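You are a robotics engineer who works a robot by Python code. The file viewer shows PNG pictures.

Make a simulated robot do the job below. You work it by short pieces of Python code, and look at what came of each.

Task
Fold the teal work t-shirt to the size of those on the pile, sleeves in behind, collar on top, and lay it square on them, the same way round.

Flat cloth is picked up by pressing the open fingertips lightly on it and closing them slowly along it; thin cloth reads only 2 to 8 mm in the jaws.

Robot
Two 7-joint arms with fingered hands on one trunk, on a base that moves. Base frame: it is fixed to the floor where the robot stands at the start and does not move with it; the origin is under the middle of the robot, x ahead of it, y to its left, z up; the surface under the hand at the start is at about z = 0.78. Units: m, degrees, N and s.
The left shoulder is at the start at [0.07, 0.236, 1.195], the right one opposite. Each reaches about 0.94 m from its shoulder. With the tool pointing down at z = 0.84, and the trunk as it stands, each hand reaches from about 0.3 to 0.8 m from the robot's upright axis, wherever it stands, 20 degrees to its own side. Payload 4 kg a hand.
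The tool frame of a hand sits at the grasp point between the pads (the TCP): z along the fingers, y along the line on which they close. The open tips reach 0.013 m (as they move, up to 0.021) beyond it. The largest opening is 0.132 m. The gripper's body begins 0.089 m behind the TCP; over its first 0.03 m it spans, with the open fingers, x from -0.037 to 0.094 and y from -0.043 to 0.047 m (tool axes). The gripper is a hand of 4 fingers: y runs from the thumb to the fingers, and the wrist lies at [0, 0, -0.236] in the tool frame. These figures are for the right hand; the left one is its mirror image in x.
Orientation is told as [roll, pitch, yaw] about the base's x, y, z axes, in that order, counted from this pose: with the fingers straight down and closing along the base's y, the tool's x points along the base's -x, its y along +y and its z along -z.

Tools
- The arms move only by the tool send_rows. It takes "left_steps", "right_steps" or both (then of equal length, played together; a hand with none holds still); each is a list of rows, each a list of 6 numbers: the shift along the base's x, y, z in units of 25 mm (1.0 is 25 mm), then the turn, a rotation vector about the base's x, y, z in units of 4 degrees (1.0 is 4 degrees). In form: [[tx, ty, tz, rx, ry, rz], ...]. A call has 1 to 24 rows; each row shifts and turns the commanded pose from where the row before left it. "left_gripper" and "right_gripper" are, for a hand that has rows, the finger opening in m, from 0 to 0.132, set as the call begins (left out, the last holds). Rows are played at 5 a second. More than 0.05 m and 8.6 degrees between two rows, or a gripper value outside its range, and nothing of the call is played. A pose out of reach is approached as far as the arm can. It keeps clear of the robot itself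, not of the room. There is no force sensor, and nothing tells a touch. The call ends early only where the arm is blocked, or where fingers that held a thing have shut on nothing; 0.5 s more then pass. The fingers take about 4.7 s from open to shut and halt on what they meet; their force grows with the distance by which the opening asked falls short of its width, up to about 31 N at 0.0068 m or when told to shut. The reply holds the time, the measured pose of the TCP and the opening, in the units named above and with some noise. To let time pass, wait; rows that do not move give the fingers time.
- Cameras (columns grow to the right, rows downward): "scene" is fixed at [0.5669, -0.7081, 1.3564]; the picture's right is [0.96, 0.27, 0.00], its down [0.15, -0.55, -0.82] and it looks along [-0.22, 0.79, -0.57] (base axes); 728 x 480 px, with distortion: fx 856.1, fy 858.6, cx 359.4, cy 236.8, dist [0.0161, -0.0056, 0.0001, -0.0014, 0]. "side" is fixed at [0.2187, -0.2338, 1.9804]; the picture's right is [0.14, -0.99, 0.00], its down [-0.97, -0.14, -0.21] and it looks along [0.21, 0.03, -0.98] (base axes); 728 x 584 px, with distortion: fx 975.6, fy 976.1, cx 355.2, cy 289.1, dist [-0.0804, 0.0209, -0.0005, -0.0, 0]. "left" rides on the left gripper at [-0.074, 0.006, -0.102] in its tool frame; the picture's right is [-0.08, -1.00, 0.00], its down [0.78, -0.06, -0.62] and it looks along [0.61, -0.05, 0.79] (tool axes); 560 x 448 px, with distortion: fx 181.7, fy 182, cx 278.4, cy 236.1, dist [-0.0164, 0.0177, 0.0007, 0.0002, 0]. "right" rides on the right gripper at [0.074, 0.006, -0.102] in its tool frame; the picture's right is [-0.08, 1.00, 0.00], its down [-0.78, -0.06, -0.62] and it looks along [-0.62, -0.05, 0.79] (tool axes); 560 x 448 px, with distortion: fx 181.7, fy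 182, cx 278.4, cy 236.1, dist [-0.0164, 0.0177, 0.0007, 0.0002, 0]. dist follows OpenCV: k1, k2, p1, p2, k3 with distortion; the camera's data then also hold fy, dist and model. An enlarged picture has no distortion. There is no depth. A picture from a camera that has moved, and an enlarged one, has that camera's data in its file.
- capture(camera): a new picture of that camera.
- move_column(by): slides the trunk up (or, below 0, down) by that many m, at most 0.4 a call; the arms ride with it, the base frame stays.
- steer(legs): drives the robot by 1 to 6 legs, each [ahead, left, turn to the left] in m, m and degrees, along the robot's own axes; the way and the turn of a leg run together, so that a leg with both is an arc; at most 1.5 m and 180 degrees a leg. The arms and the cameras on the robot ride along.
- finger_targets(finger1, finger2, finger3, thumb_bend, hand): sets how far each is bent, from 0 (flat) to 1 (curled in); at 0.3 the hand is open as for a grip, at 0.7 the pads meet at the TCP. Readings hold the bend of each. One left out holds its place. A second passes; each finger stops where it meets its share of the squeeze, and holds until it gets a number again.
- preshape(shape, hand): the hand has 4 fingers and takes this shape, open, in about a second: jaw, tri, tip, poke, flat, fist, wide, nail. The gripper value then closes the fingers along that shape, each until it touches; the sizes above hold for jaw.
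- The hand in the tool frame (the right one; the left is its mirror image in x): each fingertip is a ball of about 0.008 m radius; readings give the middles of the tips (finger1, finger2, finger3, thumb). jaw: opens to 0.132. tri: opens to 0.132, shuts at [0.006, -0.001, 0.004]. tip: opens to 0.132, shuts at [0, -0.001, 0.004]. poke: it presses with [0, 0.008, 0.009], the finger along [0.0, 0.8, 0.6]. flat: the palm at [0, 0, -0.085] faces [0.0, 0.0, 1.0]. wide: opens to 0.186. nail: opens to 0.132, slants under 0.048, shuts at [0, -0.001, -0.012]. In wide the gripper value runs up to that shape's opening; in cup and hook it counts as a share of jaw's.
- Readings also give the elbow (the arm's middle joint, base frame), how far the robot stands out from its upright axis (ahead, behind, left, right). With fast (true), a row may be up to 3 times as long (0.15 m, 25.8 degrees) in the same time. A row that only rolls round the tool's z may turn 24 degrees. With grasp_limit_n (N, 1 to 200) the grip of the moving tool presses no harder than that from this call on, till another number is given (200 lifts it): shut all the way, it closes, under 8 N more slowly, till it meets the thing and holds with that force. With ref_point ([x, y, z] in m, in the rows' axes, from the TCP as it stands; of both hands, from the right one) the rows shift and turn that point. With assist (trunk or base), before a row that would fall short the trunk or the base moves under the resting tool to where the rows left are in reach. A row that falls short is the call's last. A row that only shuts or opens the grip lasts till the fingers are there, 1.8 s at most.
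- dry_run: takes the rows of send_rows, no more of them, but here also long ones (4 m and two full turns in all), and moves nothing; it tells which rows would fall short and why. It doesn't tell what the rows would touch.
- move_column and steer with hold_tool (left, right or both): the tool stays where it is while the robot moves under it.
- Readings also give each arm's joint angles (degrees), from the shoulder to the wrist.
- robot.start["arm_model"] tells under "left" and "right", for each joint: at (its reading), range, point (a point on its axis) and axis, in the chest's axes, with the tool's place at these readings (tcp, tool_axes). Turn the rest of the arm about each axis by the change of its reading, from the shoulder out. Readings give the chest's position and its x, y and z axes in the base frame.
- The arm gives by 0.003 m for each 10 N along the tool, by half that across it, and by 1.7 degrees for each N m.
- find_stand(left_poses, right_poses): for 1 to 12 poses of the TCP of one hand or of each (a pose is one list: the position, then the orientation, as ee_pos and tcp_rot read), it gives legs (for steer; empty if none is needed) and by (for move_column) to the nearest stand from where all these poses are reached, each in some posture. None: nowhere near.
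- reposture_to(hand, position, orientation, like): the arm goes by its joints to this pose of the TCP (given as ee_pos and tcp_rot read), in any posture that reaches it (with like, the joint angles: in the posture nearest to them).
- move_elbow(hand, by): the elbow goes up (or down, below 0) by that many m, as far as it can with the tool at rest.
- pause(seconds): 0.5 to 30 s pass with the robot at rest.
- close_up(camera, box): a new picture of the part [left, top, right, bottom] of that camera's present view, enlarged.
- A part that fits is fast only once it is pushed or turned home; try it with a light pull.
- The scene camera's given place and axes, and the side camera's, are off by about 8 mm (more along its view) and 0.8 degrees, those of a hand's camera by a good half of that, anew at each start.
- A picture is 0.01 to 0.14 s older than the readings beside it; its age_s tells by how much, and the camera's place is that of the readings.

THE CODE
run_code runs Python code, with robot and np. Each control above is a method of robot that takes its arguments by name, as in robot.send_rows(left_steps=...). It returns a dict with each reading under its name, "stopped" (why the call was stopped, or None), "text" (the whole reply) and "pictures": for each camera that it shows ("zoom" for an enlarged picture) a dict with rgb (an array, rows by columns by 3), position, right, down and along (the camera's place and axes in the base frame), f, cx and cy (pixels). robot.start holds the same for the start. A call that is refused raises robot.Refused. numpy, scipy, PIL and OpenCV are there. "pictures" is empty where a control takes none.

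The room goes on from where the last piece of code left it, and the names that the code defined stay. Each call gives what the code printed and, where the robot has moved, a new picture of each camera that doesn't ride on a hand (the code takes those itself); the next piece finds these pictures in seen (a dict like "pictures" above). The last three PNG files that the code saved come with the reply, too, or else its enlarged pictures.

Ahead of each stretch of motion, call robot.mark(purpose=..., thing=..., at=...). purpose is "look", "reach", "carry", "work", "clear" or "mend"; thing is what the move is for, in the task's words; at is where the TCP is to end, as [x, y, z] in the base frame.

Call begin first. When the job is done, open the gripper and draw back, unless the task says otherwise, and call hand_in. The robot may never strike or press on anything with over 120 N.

Request:
begin()

```text
The code runs in /workdir/runs/start0.
time_s: 0.0
left_ee_pos: [0.488, 0.0036, 1.033]
left_tcp_rot: [0.6, -0.2, 0.2]
left_width: 0.1317
left_shape: jaw
left_bend: [0.3, 0.3, 0.3, 0.3]
left_fingertips: [[-0.0234, 0.0738, 0.0056], [-0.0002, 0.0739, 0.0048], [0.0229, 0.074, 0.0051], [0.0003, -0.0754, 0.0042]]
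left_joint angles: [131.1, 8.0, -115.7, 99.7, -64.6, 36.5, -89.3]
left_elbow: [0.3411, 0.2559, 1.4131]
right_ee_pos: [0.4851, -0.3866, 1.0389]
right_tcp_rot: [0.0, 0.4, -0.2]
right_width: 0.1319
right_shape: jaw
right_bend: [0.3, 0.3, 0.3, 0.3]
right_fingertips: [[0.023, 0.0742, 0.005], [0.0004, 0.0738, 0.0052], [-0.0224, 0.0735, 0.005], [0.0003, -0.0746, 0.0043]]
right_joint angles: [-28.4, 131.7, 30.3, 106.7, -73.3, 32.6, 42.9]
right_elbow: [0.2099, -0.484, 1.3959]
trunk travel left (down, up): [-0.674, 0.266]
robot x, y, heading: [0.001, 0.0004, 0.2]
stands out: [0.59, 0.29, 0.32, 0.57]
chest position: [0.004, -0.0018, 1.195]
chest axes: [[1.0, 0.0, -0.0033], [0.0, 1.0, 0.0014], [0.0033, -0.0014, 1.0]]
at 0 s; pictures: scene, side
```

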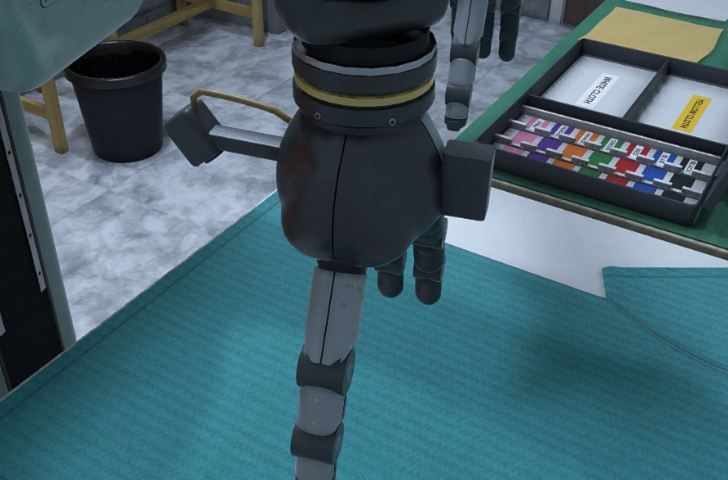

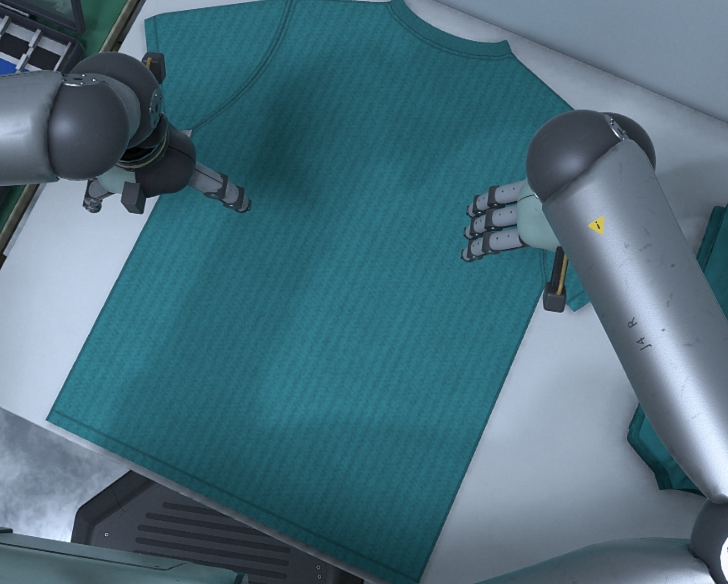

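```python
import numpy as np, cv2, json
from PIL import Image
print({k:v for k,v in robot.start.items() if k not in ('pictures','text')})
print(robot.start['pictures'].keys())
for c in ['left','right']:
    r=robot.capture(camera=c)
    p=r['pictures'][c]
    print({k:v for k,v in p.items() if k!='rgb'})
    Image.fromarray(p['rgb']).resize((1120,896),Image.LANCZOS).save(f'{c}.png')
for c in ['scene','side']:
    p=robot.start['pictures'][c]
    print({k:v for k,v in p.items() if k!='rgb'})
```

```text
{'stopped': None, 'time_s': 0.0, 'left_ee_pos': [0.488, 0.0036, 1.033], 'left_tcp_rot': [0.6, -0.2, 0.2], 'left_width': 0.1317, 'left_shape': 'jaw', 'left_bend': [0.3, 0.3, 0.3, 0.3], 'left_fingertips': [[-0.0234, 0.0738, 0.0056], [-0.0002, 0.0739, 0.0048], [0.0229, 0.074, 0.0051], [0.0003, -0.0754, 0.0042]], 'left_joint angles': [131.1, 8.0, -115.7, 99.7, -64.6, 36.5, -89.3], 'left_elbow': [0.3411, 0.2559, 1.4131], 'right_ee_pos': [0.4851, -0.3866, 1.0389], 'right_tcp_rot': [0.0, 0.4, -0.2], 'right_width': 0.1319, 'right_shape': 'jaw', 'right_bend': [0.3, 0.3, 0.3, 0.3], 'right_fingertips': [[0.023, 0.0742, 0.005], [0.0004, 0.0738, 0.0052], [-0.0224, 0.0735, 0.005], [0.0003, -0.0746, 0.0043]], 'right_joint angles': [-28.4, 131.7, 30.3, 106.7, -73.3, 32.6, 42.9], 'right_elbow': [0.2099, -0.484, 1.3959], 'trunk travel left (down, up)': [-0.674, 0.266], 'robot x, y, heading': [0.001, 0.0004, 0.2], 'stands out': [0.59, 0.29, 0.32, 0.57], 'chest position': [0.004, -0.0018, 1.195], 'chest axes': [[1.0, 0.0, -0.0033], [0.0, 1.0, 0.0014], [0.0033, -0.0014, 1.0]], 'arm_model': {'left': {'at': [131.06, 8.05, -115.72, 99.74, -64.59, 36.48, -89.26], 'range': [[-66.0, 170.0], [-23.0, 147.0], [-147.0, 147.0], [2.0, 144.0], [-84.0, 84.0], [-115.0, 115.0], [-172.0, 172.0]], 'point': [[0.066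, 0.1639, 0.0003], [0.066, 0.2372, 0.0002], [0.1436, 0.2518, 0.0682], [0.3366, 0.2581, 0.2193], [0.4315, 0.0046, 0.1405], [0.4788, 0.0046, 0.0778], [0.4794, 0.005, 0.0228]], 'axis': [[0.0, -1.0, 0.0014], [-0.6593, 0.001, 0.7519], [-0.7445, -0.1409, -0.6526], [0.5483, 0.4286, -0.718], [-0.7982, 0.0121, -0.6023], [0.0099, 0.9999, 0.007], [-0.0098, -0.0069, 0.9999]], 'slides': [False, False, False, False, False, False, False], 'tcp': [0.4811, 0.0062, -0.1585], 'tool_axes': [[-0.9999, -0.0029, -0.0099], [-0.003, 1.0, 0.0069], [0.0098, 0.0069, -0.9999]]}, 'right': {'at': [-28.45, 131.72, 30.26, 106.7, -73.3, 32.56, 42.89], 'range': [[-66.0, 170.0], [-23.0, 147.0], [-147.0, 147.0], [2.0, 144.0], [-84.0, 84.0], [-115.0, 115.0], [-172.0, 172.0]], 'point': [[0.066, -0.1606, 0.0007], [0.066, -0.2339, 0.0008], [0.0989, -0.3116, 0.062], [0.2049, -0.4823, 0.2024], [0.4495, -0.3517, 0.1511], [0.4781, -0.3829, 0.085], [0.4781, -0.3831, 0.03]], 'axis': [[0.0, -1.0, 0.0014], [-0.8808, 0.0007, 0.4734], [0.3151, -0.7456, 0.5872], [-0.1387, 0.5759, 0.8056], [0.5716, -0.6178, 0.54], [0.7348, 0.6783, -0.0018], [0.0002, -0.0028, -1.0]], 'slides': [False, False, False, False, False, False, False], 'tcp': [0.4782, -0.3836, -0.1513], 'tool_axes': [[-1.0, 0.003, -0.0002], [0.003, 1.0, -0.0028], [0.0002, -0.0028, -1.0]]}}}
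dict_keys(['scene', 'right', 'left', 'side'])
{'position': array([0.5622, 0.0089, 1.1352]), 'right': array([ 0.0796, -0.9968, -0.0084]), 'down': array([-0.7868, -0.068 ,  0.6135]), 'along': array([-0.6121, -0.0422, -0.7896]), 'f': 181.7, 'cx': 278.4, 'cy': 236.1, 'fy': 182.0, 'dist': array([-0.0164,  0.0177,  0.0007,  0.0002,  0.    ]), 'model': 'radial', 'age_s': 0.084}
{'position': array([ 0.4117, -0.3802,  1.1402]), 'right': array([ 0.0811,  0.9967, -0.0017]), 'down': array([ 0.7885, -0.0632,  0.6117]), 'along': array([ 0.6096, -0.051 , -0.7911]), 'f': 181.7, 'cx': 278.4, 'cy': 236.1, 'fy': 182.0, 'dist': array([-0.0164,  0.0177,  0.0007,  0.0002,  0.    ]), 'model': 'radial', 'age_s': 0.096}
{'position': array([ 0.5669, -0.7081,  1.3564]), 'right': array([0.9634, 0.2679, 0.    ]), 'down': array([ 0.1532, -0.5509, -0.8204]), 'along': array([-0.2198,  0.7904, -0.5718]), 'f': 856.1, 'cx': 359.4, 'cy': 236.8, 'fy': 858.6, 'dist': array([ 0.0161, -0.0056,  0.0001, -0.0014,  0.    ]), 'model': 'radial', 'age_s': 0.1}
{'position': array([ 0.2187, -0.2338,  1.9804]), 'right': array([ 0.1412, -0.99  ,  0.    ]), 'down': array([-0.968 , -0.138 , -0.2094]), 'along': array([ 0.2073,  0.0296, -0.9778]), 'f': 975.6, 'cx': 355.2, 'cy': 289.1, 'fy': 976.1, 'dist': array([-0.0804,  0.0209, -0.0005, -0.    ,  0.    ]), 'model': 'radial', 'age_s': 0.1}
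at 0 s; pictures: left.png, right.png
```

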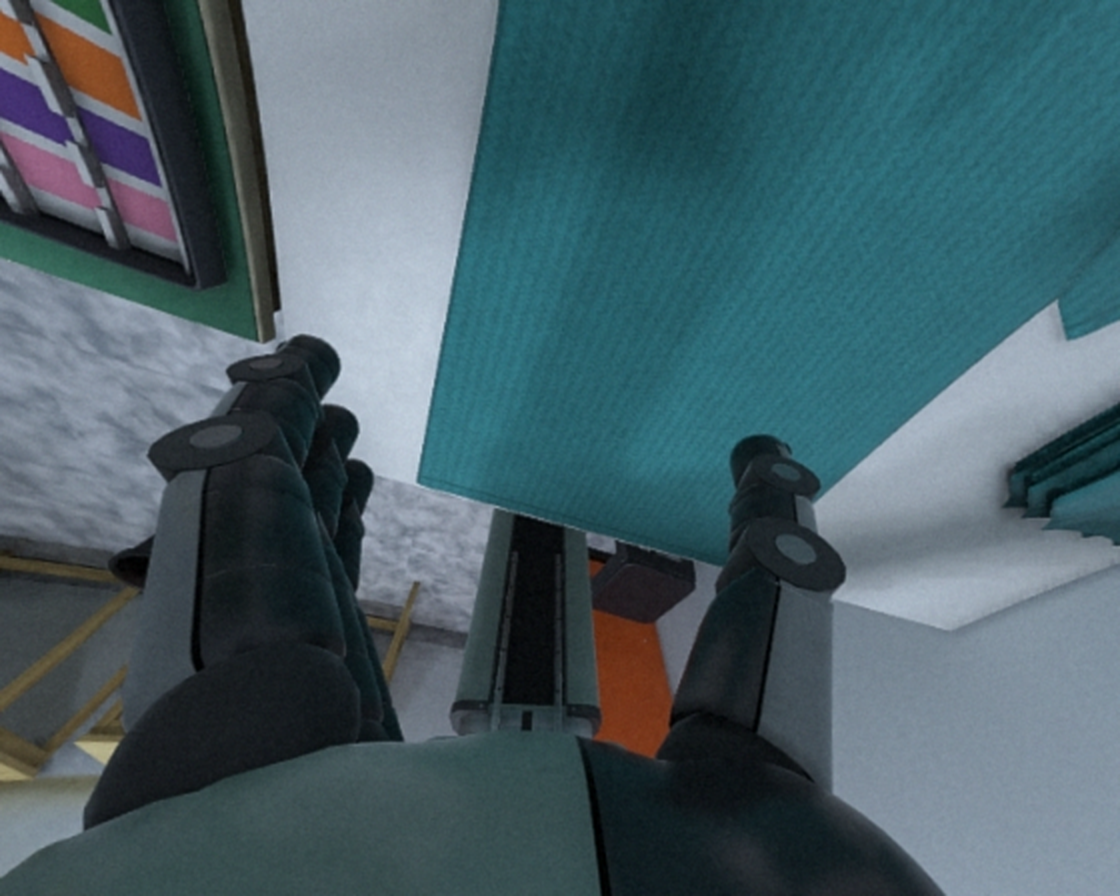

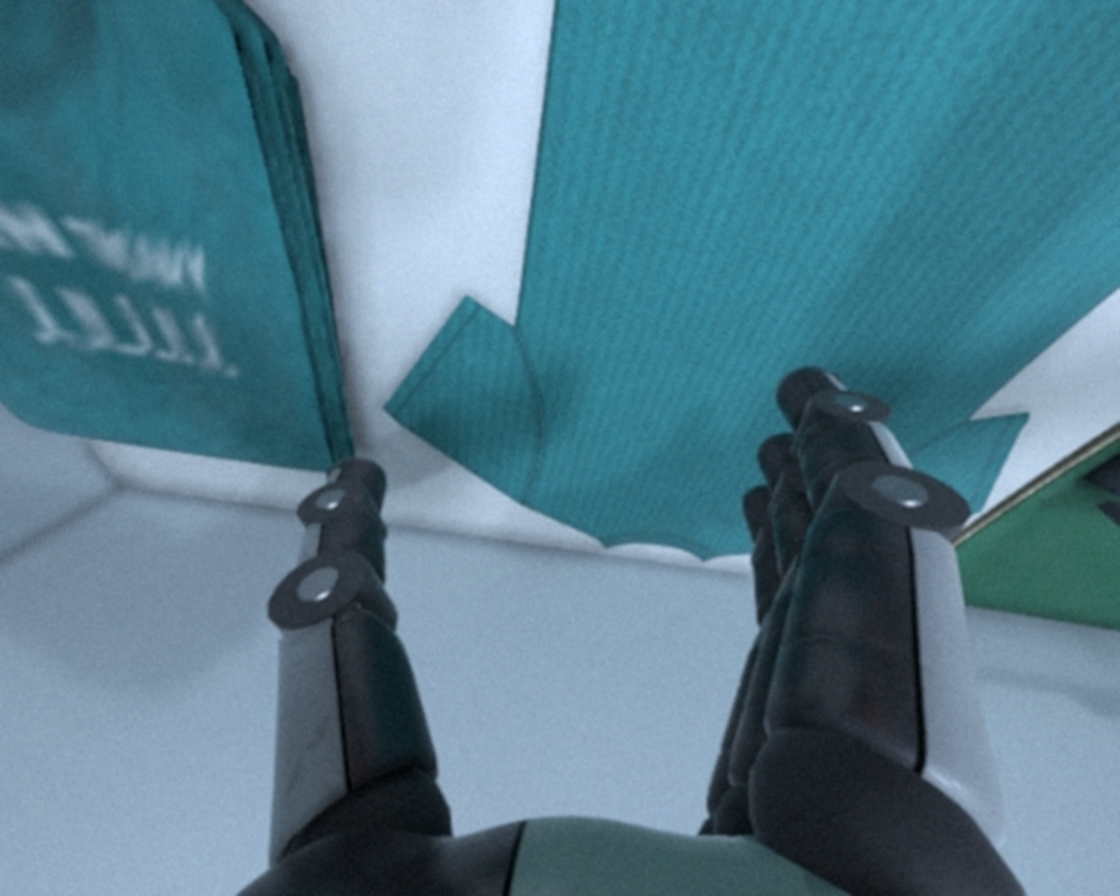

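```python
def proj(p,P):
    P=np.asarray(P,float); d=P-p['position']
    x=d@p['right']; y=d@p['down']; z=d@p['along']
    zz=np.where(z>1e-3,z,np.nan)
    a=x/zz;b=y/zz
    D=p.get('dist')
    if D is not None:
        k1,k2,p1,p2,k3=D; r2=a*a+b*b; s=1+k1*r2+k2*r2*r2+k3*r2**3
        a,b=a*s+2*p1*a*b+p2*(r2+2*a*a), b*s+p1*(r2+2*b*b)+2*p2*a*b
        a=np.where(r2>5,np.nan,a)
    return np.stack([p['cx']+p['f']*a,p['cy']+p.get('fy',p['f'])*b],-1)
def ray(p,u,v):
    K=np.array([[p['f'],0,p['cx']],[0,p.get('fy',p['f']),p['cy']],[0,0,1.]])
    D=p.get('dist'); D=np.zeros(5) if D is None else np.array(D,float)
    a,b=cv2.undistortPointsIter(np.array([[[u,v]]],float),K,D,None,None,(3,100,1e-9))[0,0]
    d=a*p['right']+b*p['down']+p['along']; return d/np.linalg.norm(d)
def hit(p,u,v,z=0.78):
    d=ray(p,u,v); return p['position']+d*(z-p['position'][2])/d[2]
def ortho(p,z=0.78,xr=(-0.1,1.0),yr=(-1.1,0.4),s=800,grid=True):
    xs=np.arange(xr[1],xr[0],-1/s); ys=np.arange(yr[1],yr[0],-1/s)
    X,Y=np.meshgrid(xs,ys,indexing='ij')
    uv=np.nan_to_num(proj(p,np.stack([X,Y,np.full_like(X,z)],-1)),nan=-10).astype(np.float32)
    im=cv2.remap(p['rgb'],uv[...,0],uv[...,1],cv2.INTER_CUBIC)
    if grid:
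        for x in np.arange(np.ceil(xr[0]*10)/10,xr[1],0.1):
            r=int(round((xr[1]-x)*s)); cv2.line(im,(0,r),(im.shape[1],r),(255,255,0),1); cv2.putText(im,f'{x:.1f}',(2,r-2),0,0.45,(255,60,60),1)
        for y in np.arange(np.ceil(yr[0]*10)/10,yr[1],0.1):
            c=int(round((yr[1]-y)*s)); cv2.line(im,(c,0),(c,im.shape[0]),(255,255,0),1); cv2.putText(im,f'{y:.1f}',(c+2,12),0,0.45,(255,60,60),1)
    return im
P0=dict(robot.start['pictures'])
for c in ['side','right','left']:
    Image.fromarray(ortho(P0[c])).save(f'o_{c}.png')
```

```text
at 0 s; pictures: o_side.png, o_right.png, o_left.png
```

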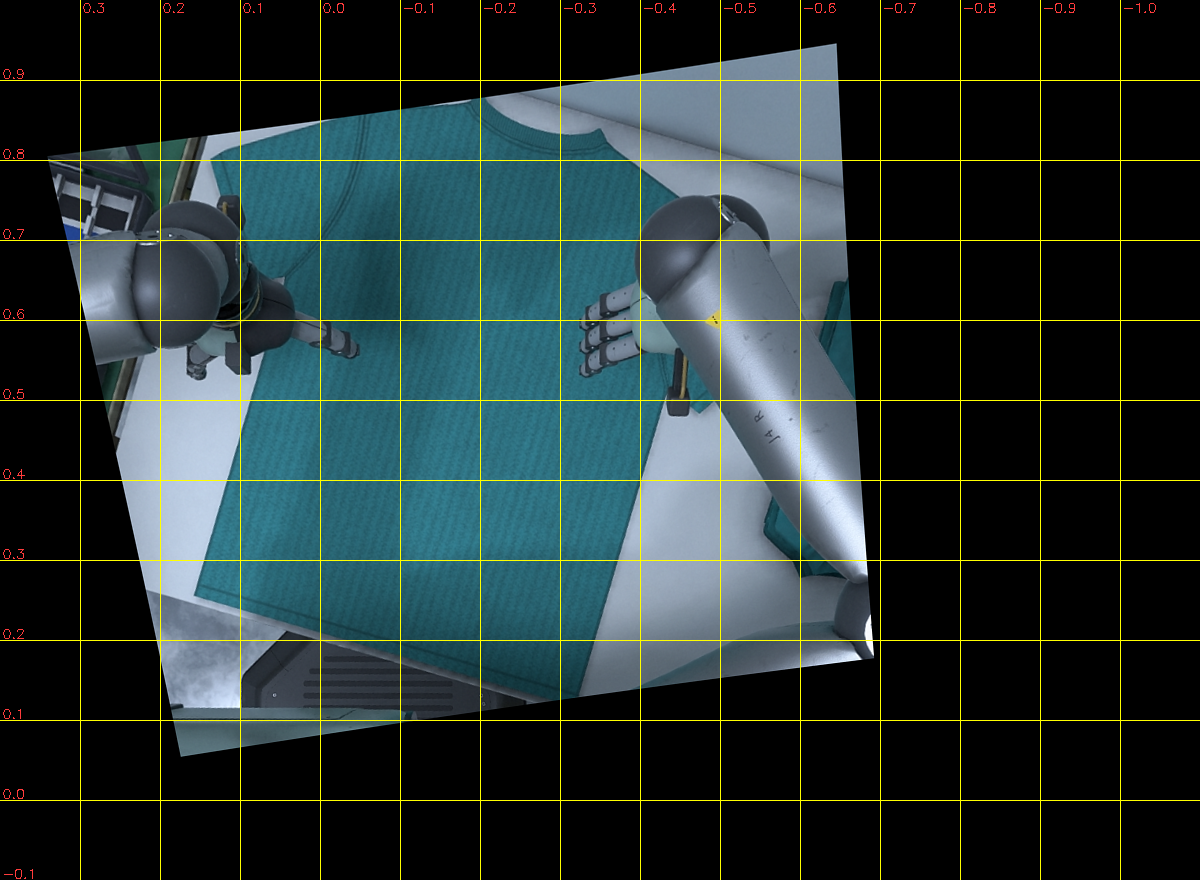

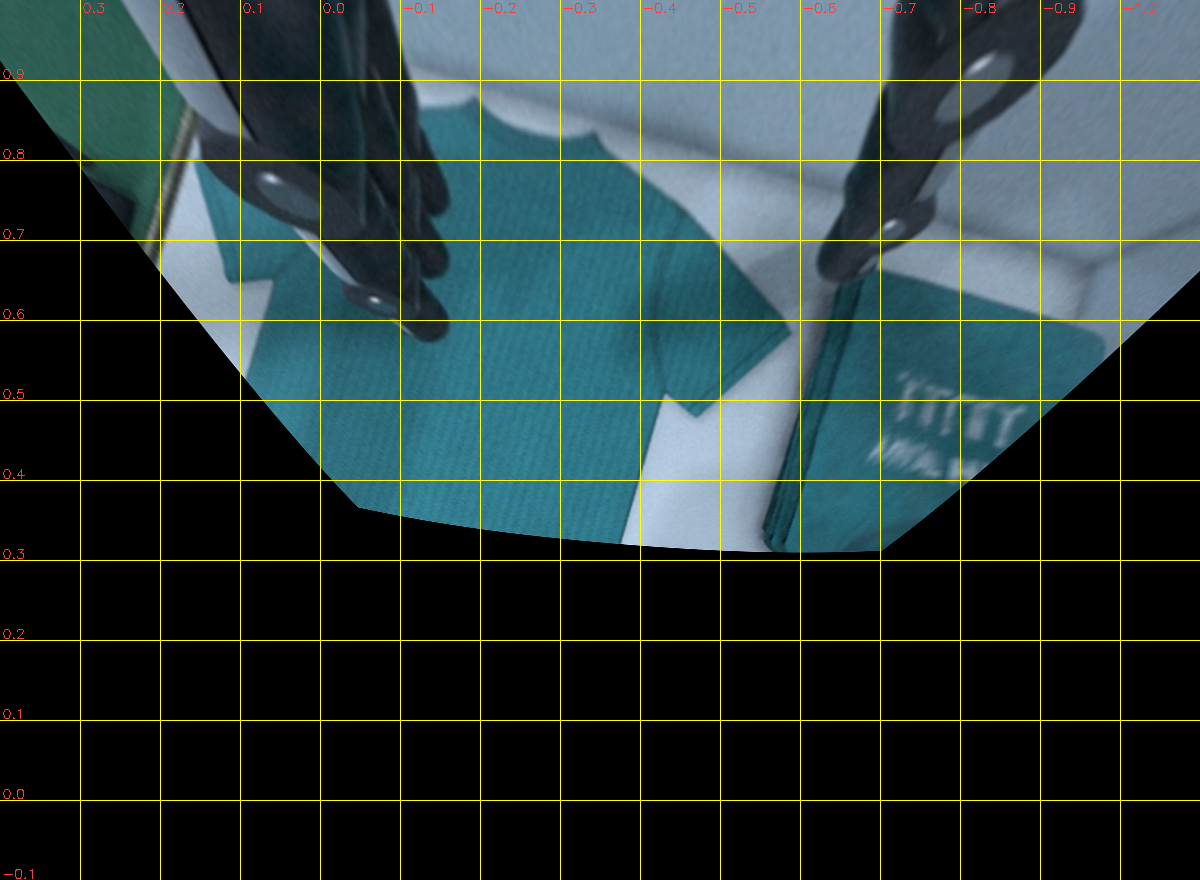

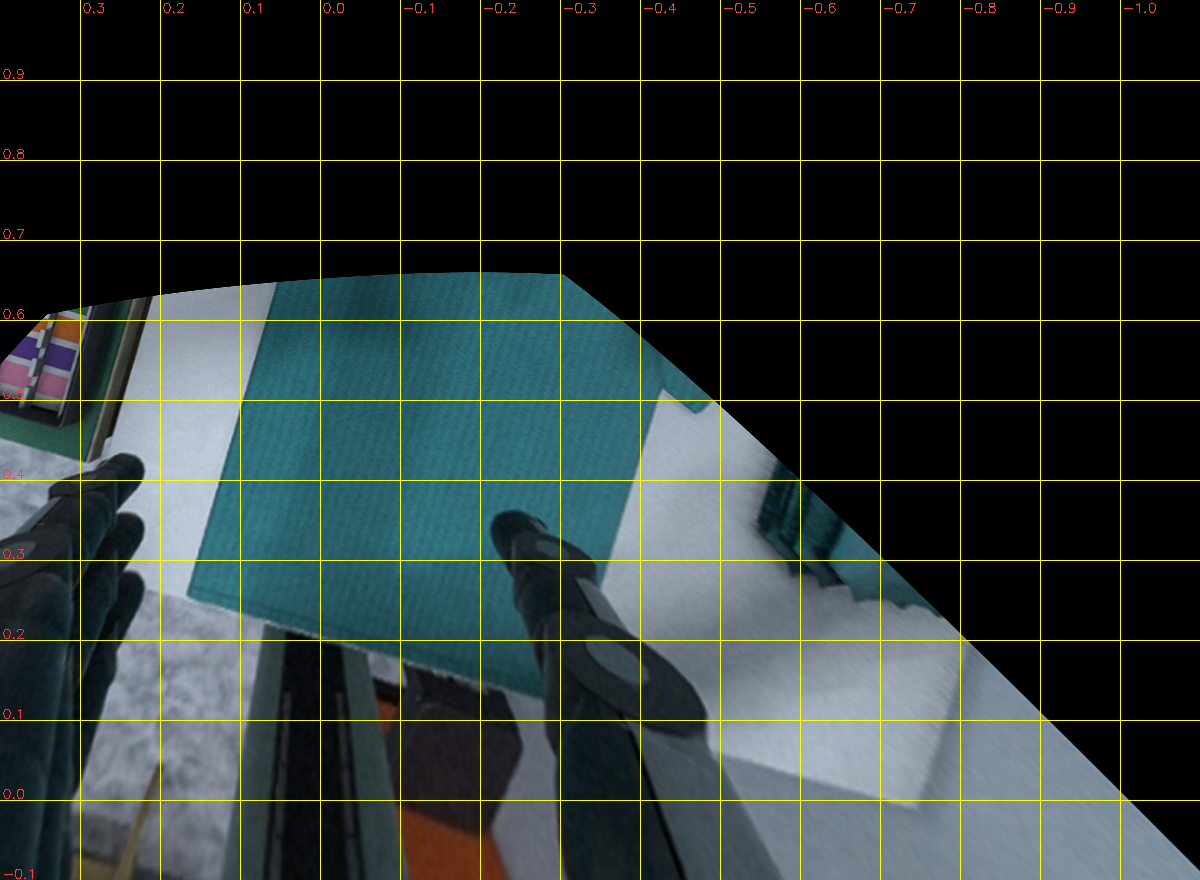

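```python
def cu(cam,box,name):
    r=robot.close_up(camera=cam,box=box); p=r['pictures']['zoom']; Image.fromarray(p['rgb']).save(name); return p
z1=cu('side',[360,0,560,130],'a.png')
z2=cu('right',[0,0,220,260],'b.png')
z3=cu('left',[440,150,560,330],'c.png')
print(z1['rgb'].shape,z2['rgb'].shape,z3['rgb'].shape, {k:v for k,v in z2.items() if k!='rgb'})
```

```text
(581, 728, 3) (445, 560, 3) (445, 560, 3) {'position': array([ 0.4117, -0.3802,  1.1402]), 'right': array([ 0.0811,  0.9967, -0.0017]), 'down': array([ 0.7885, -0.0632,  0.6117]), 'along': array([ 0.6096, -0.051 , -0.7911]), 'f': 317.9, 'cx': 520.4, 'cy': 403.7, 'age_s': 0.096}
at 0 s; pictures: a.png, b.png, c.png
```

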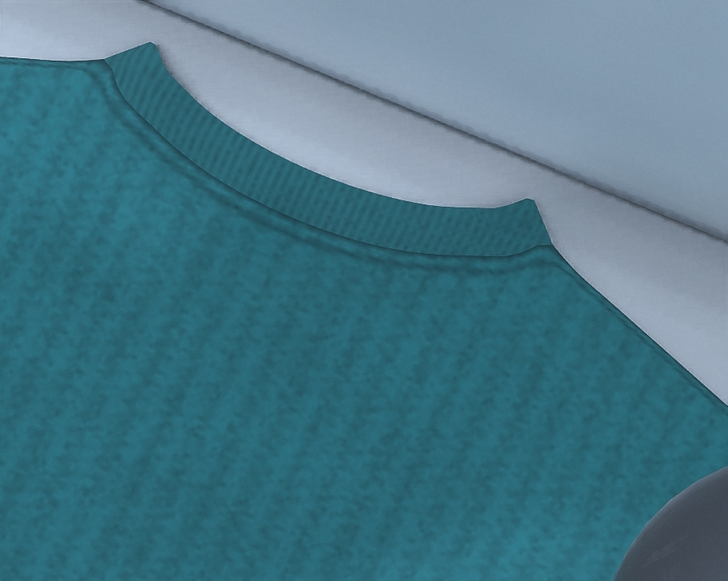

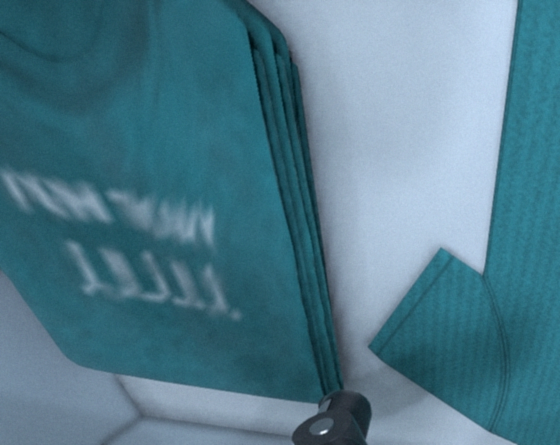

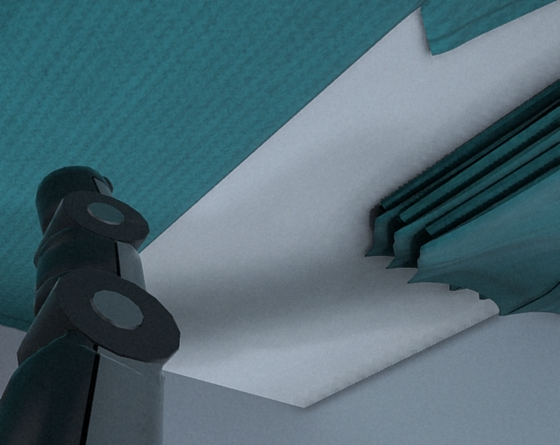

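```python
ps=P0['side']
pts={'hemL':(47,419),'hemR':(419,582),'pitL':(191,131),'cuffLtop':(145,19),'colL':(403,0),'colR':(508,41),'neckR':(512,55),'cuffRlow':(574,310)}
for k,(u,v) in pts.items(): print(k,hit(ps,u,v).round(4))
pr=P0['right']
for k,(u,v) in {'pitR':(516/2,325/2),'cuffRlow':(467/2,295/2),'cuffRtop':(384/2,407/2),'colR':(606/2,547/2),'colL':(705/2,561/2),'pitL':(969/2,419/2),'cuffLlow':(1029/2,413/2),'shR':(525/2,505/2),'corner':(118/2,487/2)}.items(): print('r',k,hit(pr,u-.25,v-.25).round(4))
pl=P0['left']
for k,(u,v) in {'hemL':(418/2,484/2),'pitR':(1057/2,300/2),'cuffRlow':(1068/2,339/2),'tablecorner':(950/2,630/2)}.items(): print('l',k,hit(pl,u-.25,v-.25).round(4))
pc=P0['scene']
for k,(u,v) in {'hemL':(277,191),'pitL':(606,297),'cuffLlow':(603,267)}.items(): print('s',k,hit(pc,u,v).round(4))
th=np.radians(-15.2)
U=np.array([np.cos(th),np.sin(th),0]);V=np.array([-np.sin(th),np.cos(th),0]);Z=np.array([0,0,1.])
def T(u,v,z): return u*U+v*V+z*Z
def iT(P): P=np.asarray(P); return np.array([P@U,P@V,P[2]])
def orthoT(p,z=0.78,ur=(0.1,1.0),vr=(-0.85,0.45),s=900,grid=True,step=0.1):
    us=np.arange(ur[1],ur[0],-1/s); vs=np.arange(vr[1],vr[0],-1/s)
    A,B=np.meshgrid(us,vs,indexing='ij')
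    Pw=A[...,None]*U+B[...,None]*V+z*Z
    uv=np.nan_to_num(proj(p,Pw),nan=-10).astype(np.float32)
    im=cv2.remap(p['rgb'],uv[...,0],uv[...,1],cv2.INTER_CUBIC)
    if grid:
        ov=im.copy()
        for x in np.arange(np.ceil(ur[0]/step)*step,ur[1],step):
            r=int(round((ur[1]-x)*s)); cv2.line(ov,(0,r),(im.shape[1],r),(255,255,0),1)
        for y in np.arange(np.ceil(vr[0]/step)*step,vr[1],step):
            c=int(round((vr[1]-y)*s)); cv2.line(ov,(c,0),(c,im.shape[0]),(255,255,0),1)
        im=cv2.addWeighted(ov,0.35,im,0.65,0)
        for x in np.arange(np.ceil(ur[0]/step)*step,ur[1],step):
            r=int(round((ur[1]-x)*s)); cv2.putText(im,f'{x:.2f}',(2,r-2),0,0.45,(255,60,60),1)
        for y in np.arange(np.ceil(vr[0]/step)*step,vr[1],step):
            c=int(round((vr[1]-y)*s)); cv2.putText(im,f'{y:.2f}',(c+2,12),0,0.45,(255,60,60),1)
    return im
def save(im,n): Image.fromarray(im).save(n)
save(orthoT(ps),'a.png'); save(orthoT(pr,z=0.83),'b.png'); save(orthoT(pl,z=0.83),'c.png')
```

```text
hemL [0.2571 0.1562 0.78  ]
hemR [ 0.1308 -0.323   0.78  ]
pitL [0.6523 0.0452 0.78  ]
cuffLtop [0.8023 0.1364 0.78  ]
colL [ 0.8782 -0.2051  0.78  ]
colR [ 0.8386 -0.3523  0.78  ]
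neckR [ 0.8191 -0.3597  0.78  ]
cuffRlow [ 0.4854 -0.4737  0.78  ]
r pitR [ 0.5085 -0.4283  0.78  ]
r cuffRlow [ 0.4786 -0.469   0.78  ]
r cuffRtop [ 0.5827 -0.5867  0.78  ]
r colR [ 0.8341 -0.3425  0.78  ]
r colL [ 0.8789 -0.19    0.78  ]
r pitL [0.6502 0.0595 0.78  ]
r cuffLlow [0.6479 0.1147 0.78  ]
r shR [ 0.7405 -0.4512  0.78  ]
r corner [ 0.6668 -0.9652  0.78  ]
l hemL [0.2534 0.1657 0.78  ]
l pitR [ 0.5145 -0.4286  0.78  ]
l cuffRlow [ 0.4841 -0.4684  0.78  ]
l tablecorner [-0.0088 -0.7436  0.78  ]
s hemL [0.2169 0.1586 0.78  ]
s pitL [0.6296 0.0512 0.78  ]
s cuffLlow [0.6242 0.105  0.78  ]
at 0 s; pictures: a.png, b.png, c.png
```

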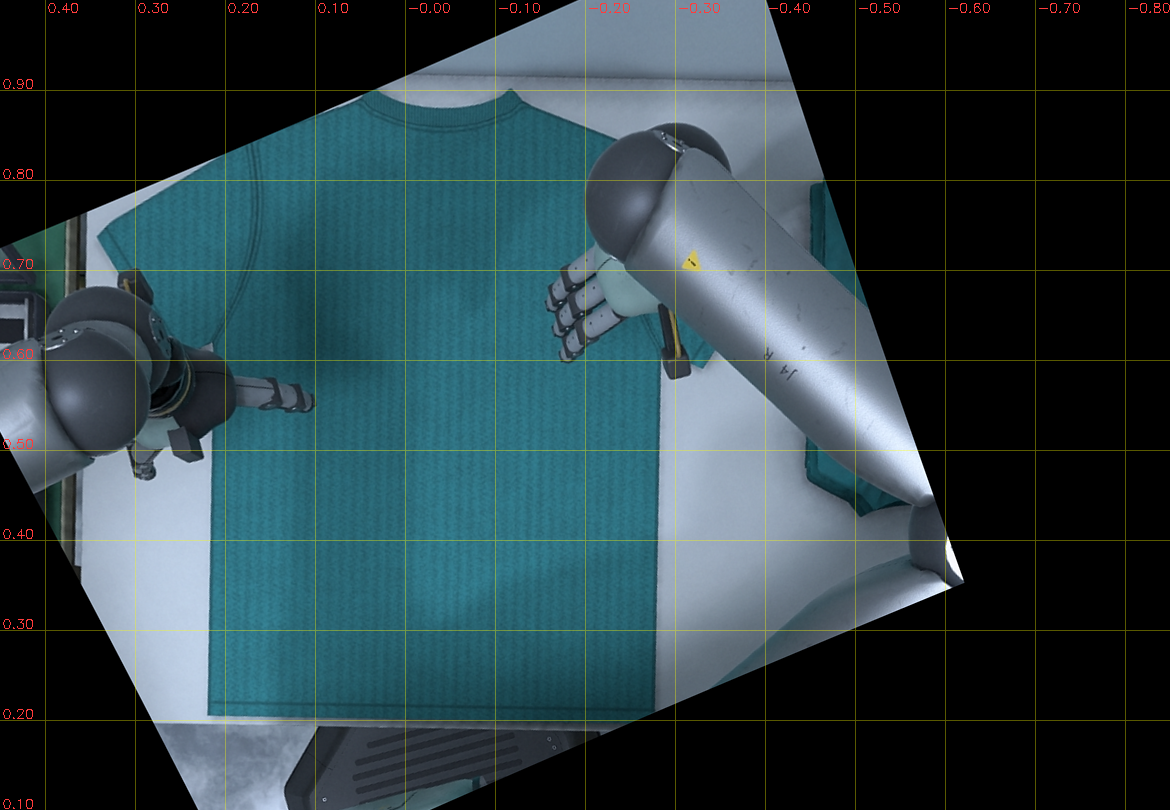

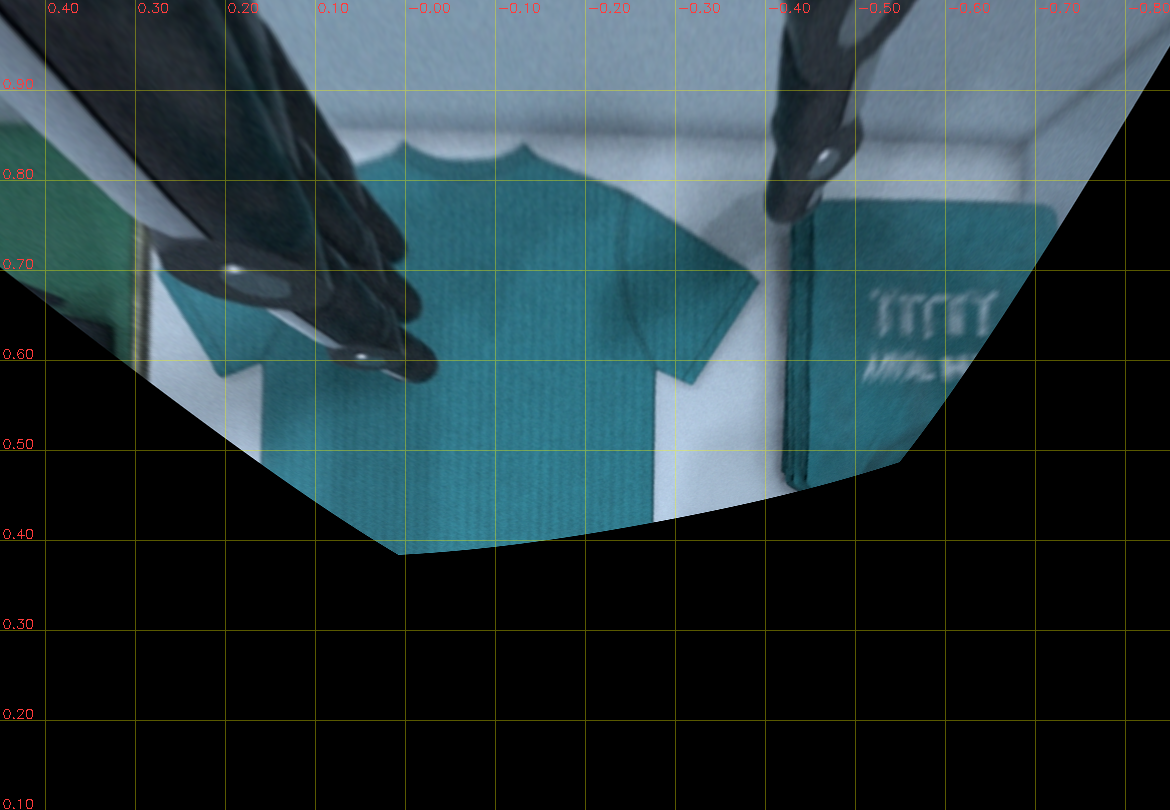

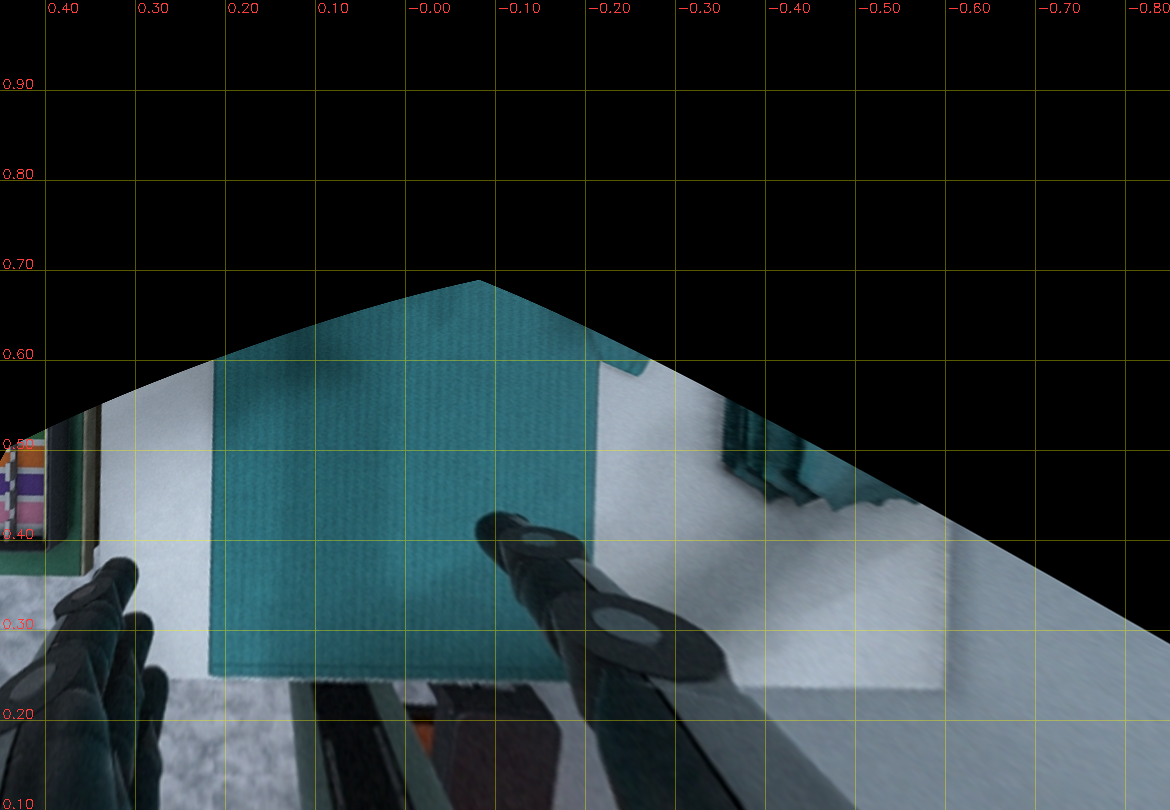

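```python
from scipy.spatial.transform import Rotation as Rot
from scipy.optimize import least_squares
AM=robot.start['arm_model']
R0=np.array([[-1,0,0],[0,1,0],[0,0,-1.]])
def rpy2R(rpy): return Rot.from_euler('xyz',rpy,degrees=True).as_matrix()@R0
def R2rpy(R): return Rot.from_matrix(R@R0.T).as_euler('xyz',degrees=True)
def rod(a,t):
    a=a/np.linalg.norm(a);K=np.array([[0,-a[2],a[1]],[a[2],0,-a[0]],[-a[1],a[0],0]]);return np.eye(3)+np.sin(t)*K+(1-np.cos(t))*K@K
AMn={h:{k:np.array(v,float) for k,v in AM[h].items()} for h in AM}
def fk(h,q):
    m=AMn[h]; R=np.eye(3); t=np.zeros(3); pts=[]
    for i in range(7):
        pts.append(R@m['point'][i]+t)
        Ri=rod(m['axis'][i],np.radians(q[i]-m['at'][i])); ti=m['point'][i]-Ri@m['point'][i]
        t=R@ti+t; R=R@Ri
    return R@m['tcp']+t, R@m['tool_axes'].T, np.array(pts)
for h in AM: print(h,fk(h,AMn[h]['at'])[2].round(3))
# column edges: planes from the left cam and the scene cam
def plane(p,a,b):
    n=np.cross(ray(p,*a),ray(p,*b)); return n/np.linalg.norm(n),p['position']
def isect(pl1,pl2,z):
    A=np.array([pl1[0],pl2[0],[0,0,1]]);b=[pl1[0]@pl1[1],pl2[0]@pl2[1],z];return np.linalg.solve(A,b)
A_=plane(pl,(495/2,510/2),(455/2,700/2));B_=plane(pc,(20,95),(75,343));C_=plane(pl,(587/2,530/2),(598/2,700/2))
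for z in (0.6,0.9): print('col left edge',isect(A_,B_,z).round(3))
for z in (0.2,0.3):
    print(z,[hit(ps,u,v,z).round(3) for u,v in [(130,472),(76,510),(72,540),(362,578)]],[hit(pl,u/2,v/2,z).round(3) for u,v in [(695,562),(693,588),(655,623),(592,607)]])
cu('left',[200,220,380,400],'a.png'); cu('side',[0,380,440,584],'b.png'); cu('scene',[0,0,300,420],'c.png')
```

```text
left [[0.066 0.164 0.   ]
 [0.066 0.237 0.   ]
 [0.144 0.252 0.068]
 [0.337 0.258 0.219]
 [0.432 0.005 0.14 ]
 [0.479 0.005 0.078]
 [0.479 0.005 0.023]]
right [[ 0.066 -0.161  0.001]
 [ 0.066 -0.234  0.001]
 [ 0.099 -0.312  0.062]
 [ 0.205 -0.482  0.202]
 [ 0.45  -0.352  0.151]
 [ 0.478 -0.383  0.085]
 [ 0.478 -0.383  0.03 ]]
col left edge [-0.112  0.124  0.6  ]
col left edge [-0.104  0.124  0.9  ]
0.2 [array([0.204, 0.175, 0.2  ]), array([0.123, 0.26 , 0.2  ]), array([0.07 , 0.257, 0.2  ]), array([ 0.081, -0.265,  0.2  ])] [array([-0.57 , -0.631,  0.2  ]), array([-0.742, -0.677,  0.2  ]), array([-1.034, -0.584,  0.2  ]), array([-0.926, -0.264,  0.2  ])]
0.3 [array([0.205, 0.152, 0.3  ]), array([0.128, 0.232, 0.3  ]), array([0.078, 0.229, 0.3  ]), array([ 0.089, -0.264,  0.3  ])] [array([-0.449, -0.563,  0.3  ]), array([-0.603, -0.604,  0.3  ]), array([-0.864, -0.52 ,  0.3  ]), array([-0.767, -0.235,  0.3  ])]
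at 0 s; pictures: a.png, b.png, c.png
```

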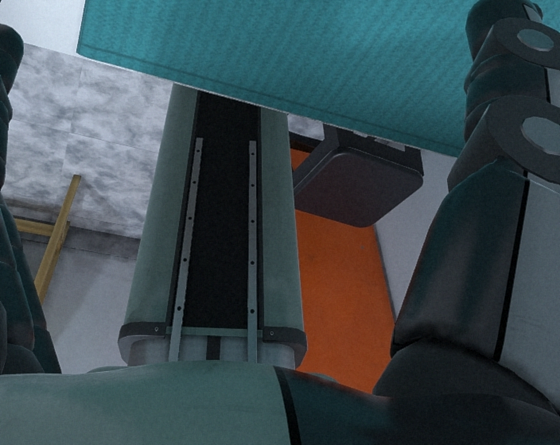

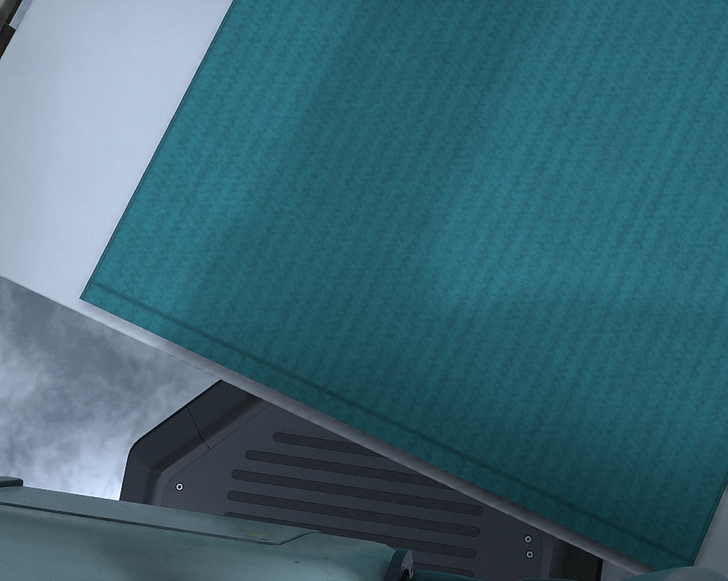

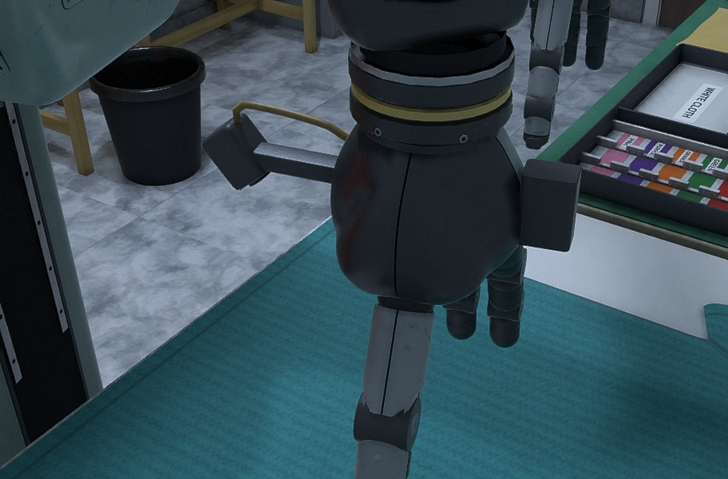

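```python
def tiles(items,half=14,k=10,cols=5):
    out=[]
    for p,(u,v),name in items:
        M=np.array([[k,0,(half-u)*k],[0,k,(half-v)*k]],float)
        im=cv2.warpAffine(p['rgb'],M,(2*half*k,2*half*k),flags=cv2.INTER_CUBIC)
        im=np.clip(im*1.3,0,255).astype(np.uint8)
        c=half*k
        for a,b in [((c-30,c),(c-6,c)),((c+6,c),(c+30,c)),((c,c-30),(c,c-6)),((c,c+6),(c,c+30))]: cv2.line(im,a,b,(255,0,0),1)
        cv2.putText(im,f'{name} {u:.1f},{v:.1f}',(2,14),0,0.45,(255,255,0),1); out.append(im)
    while len(out)%cols: out.append(np.zeros_like(out[0]))
    return np.vstack([np.hstack(out[i:i+cols]) for i in range(0,len(out),cols)])
obs={'side':{'hemL':(46,419),'pitL':(191,130),'cuffLtop':(144,19),'colR':(508,40),'cuffRlow':(574,311)},
'right':{'pitR':(258,162.3),'cuffRlow':(233.3,147.3),'cuffRtop':(191.8,203.3),'colR':(302.8,273.3),'colL':(352.3,280.3),'pitL':(484.3,209.3),'cuffLlow':(514.3,206.3)},
'left':{'hemL':(208.8,241.8),'pitR':(528.3,149.8),'cuffRlow':(533.8,169.3)},
'scene':{'hemL':(277,191),'pitL':(606,297),'cuffLlow':(603,267)}}
save(tiles([(P0[c],uv,c[:2]+' '+n) for c in obs for n,uv in obs[c].items()]),'a.png')
S=robot.start
ft={}
for h in ('left','right'):
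    R=rpy2R(S[h+'_tcp_rot']); ft[h]=np.array(S[h+'_ee_pos'])+np.array(S[h+'_fingertips'])@R.T
it=[(P0[c],tuple(proj(P0[c],ft[h][i])),f'{c[:2]} {h[0]}{i}') for c,h,i in [('side','right',0),('side','right',1),('side','right',2),('side','left',3),('side','left',2),('scene','left',0),('scene','right',0),('scene','right',1)]]
save(tiles(it,half=28,k=5,cols=4),'b.png')
```

```text
at 0 s; pictures: a.png, b.png
```

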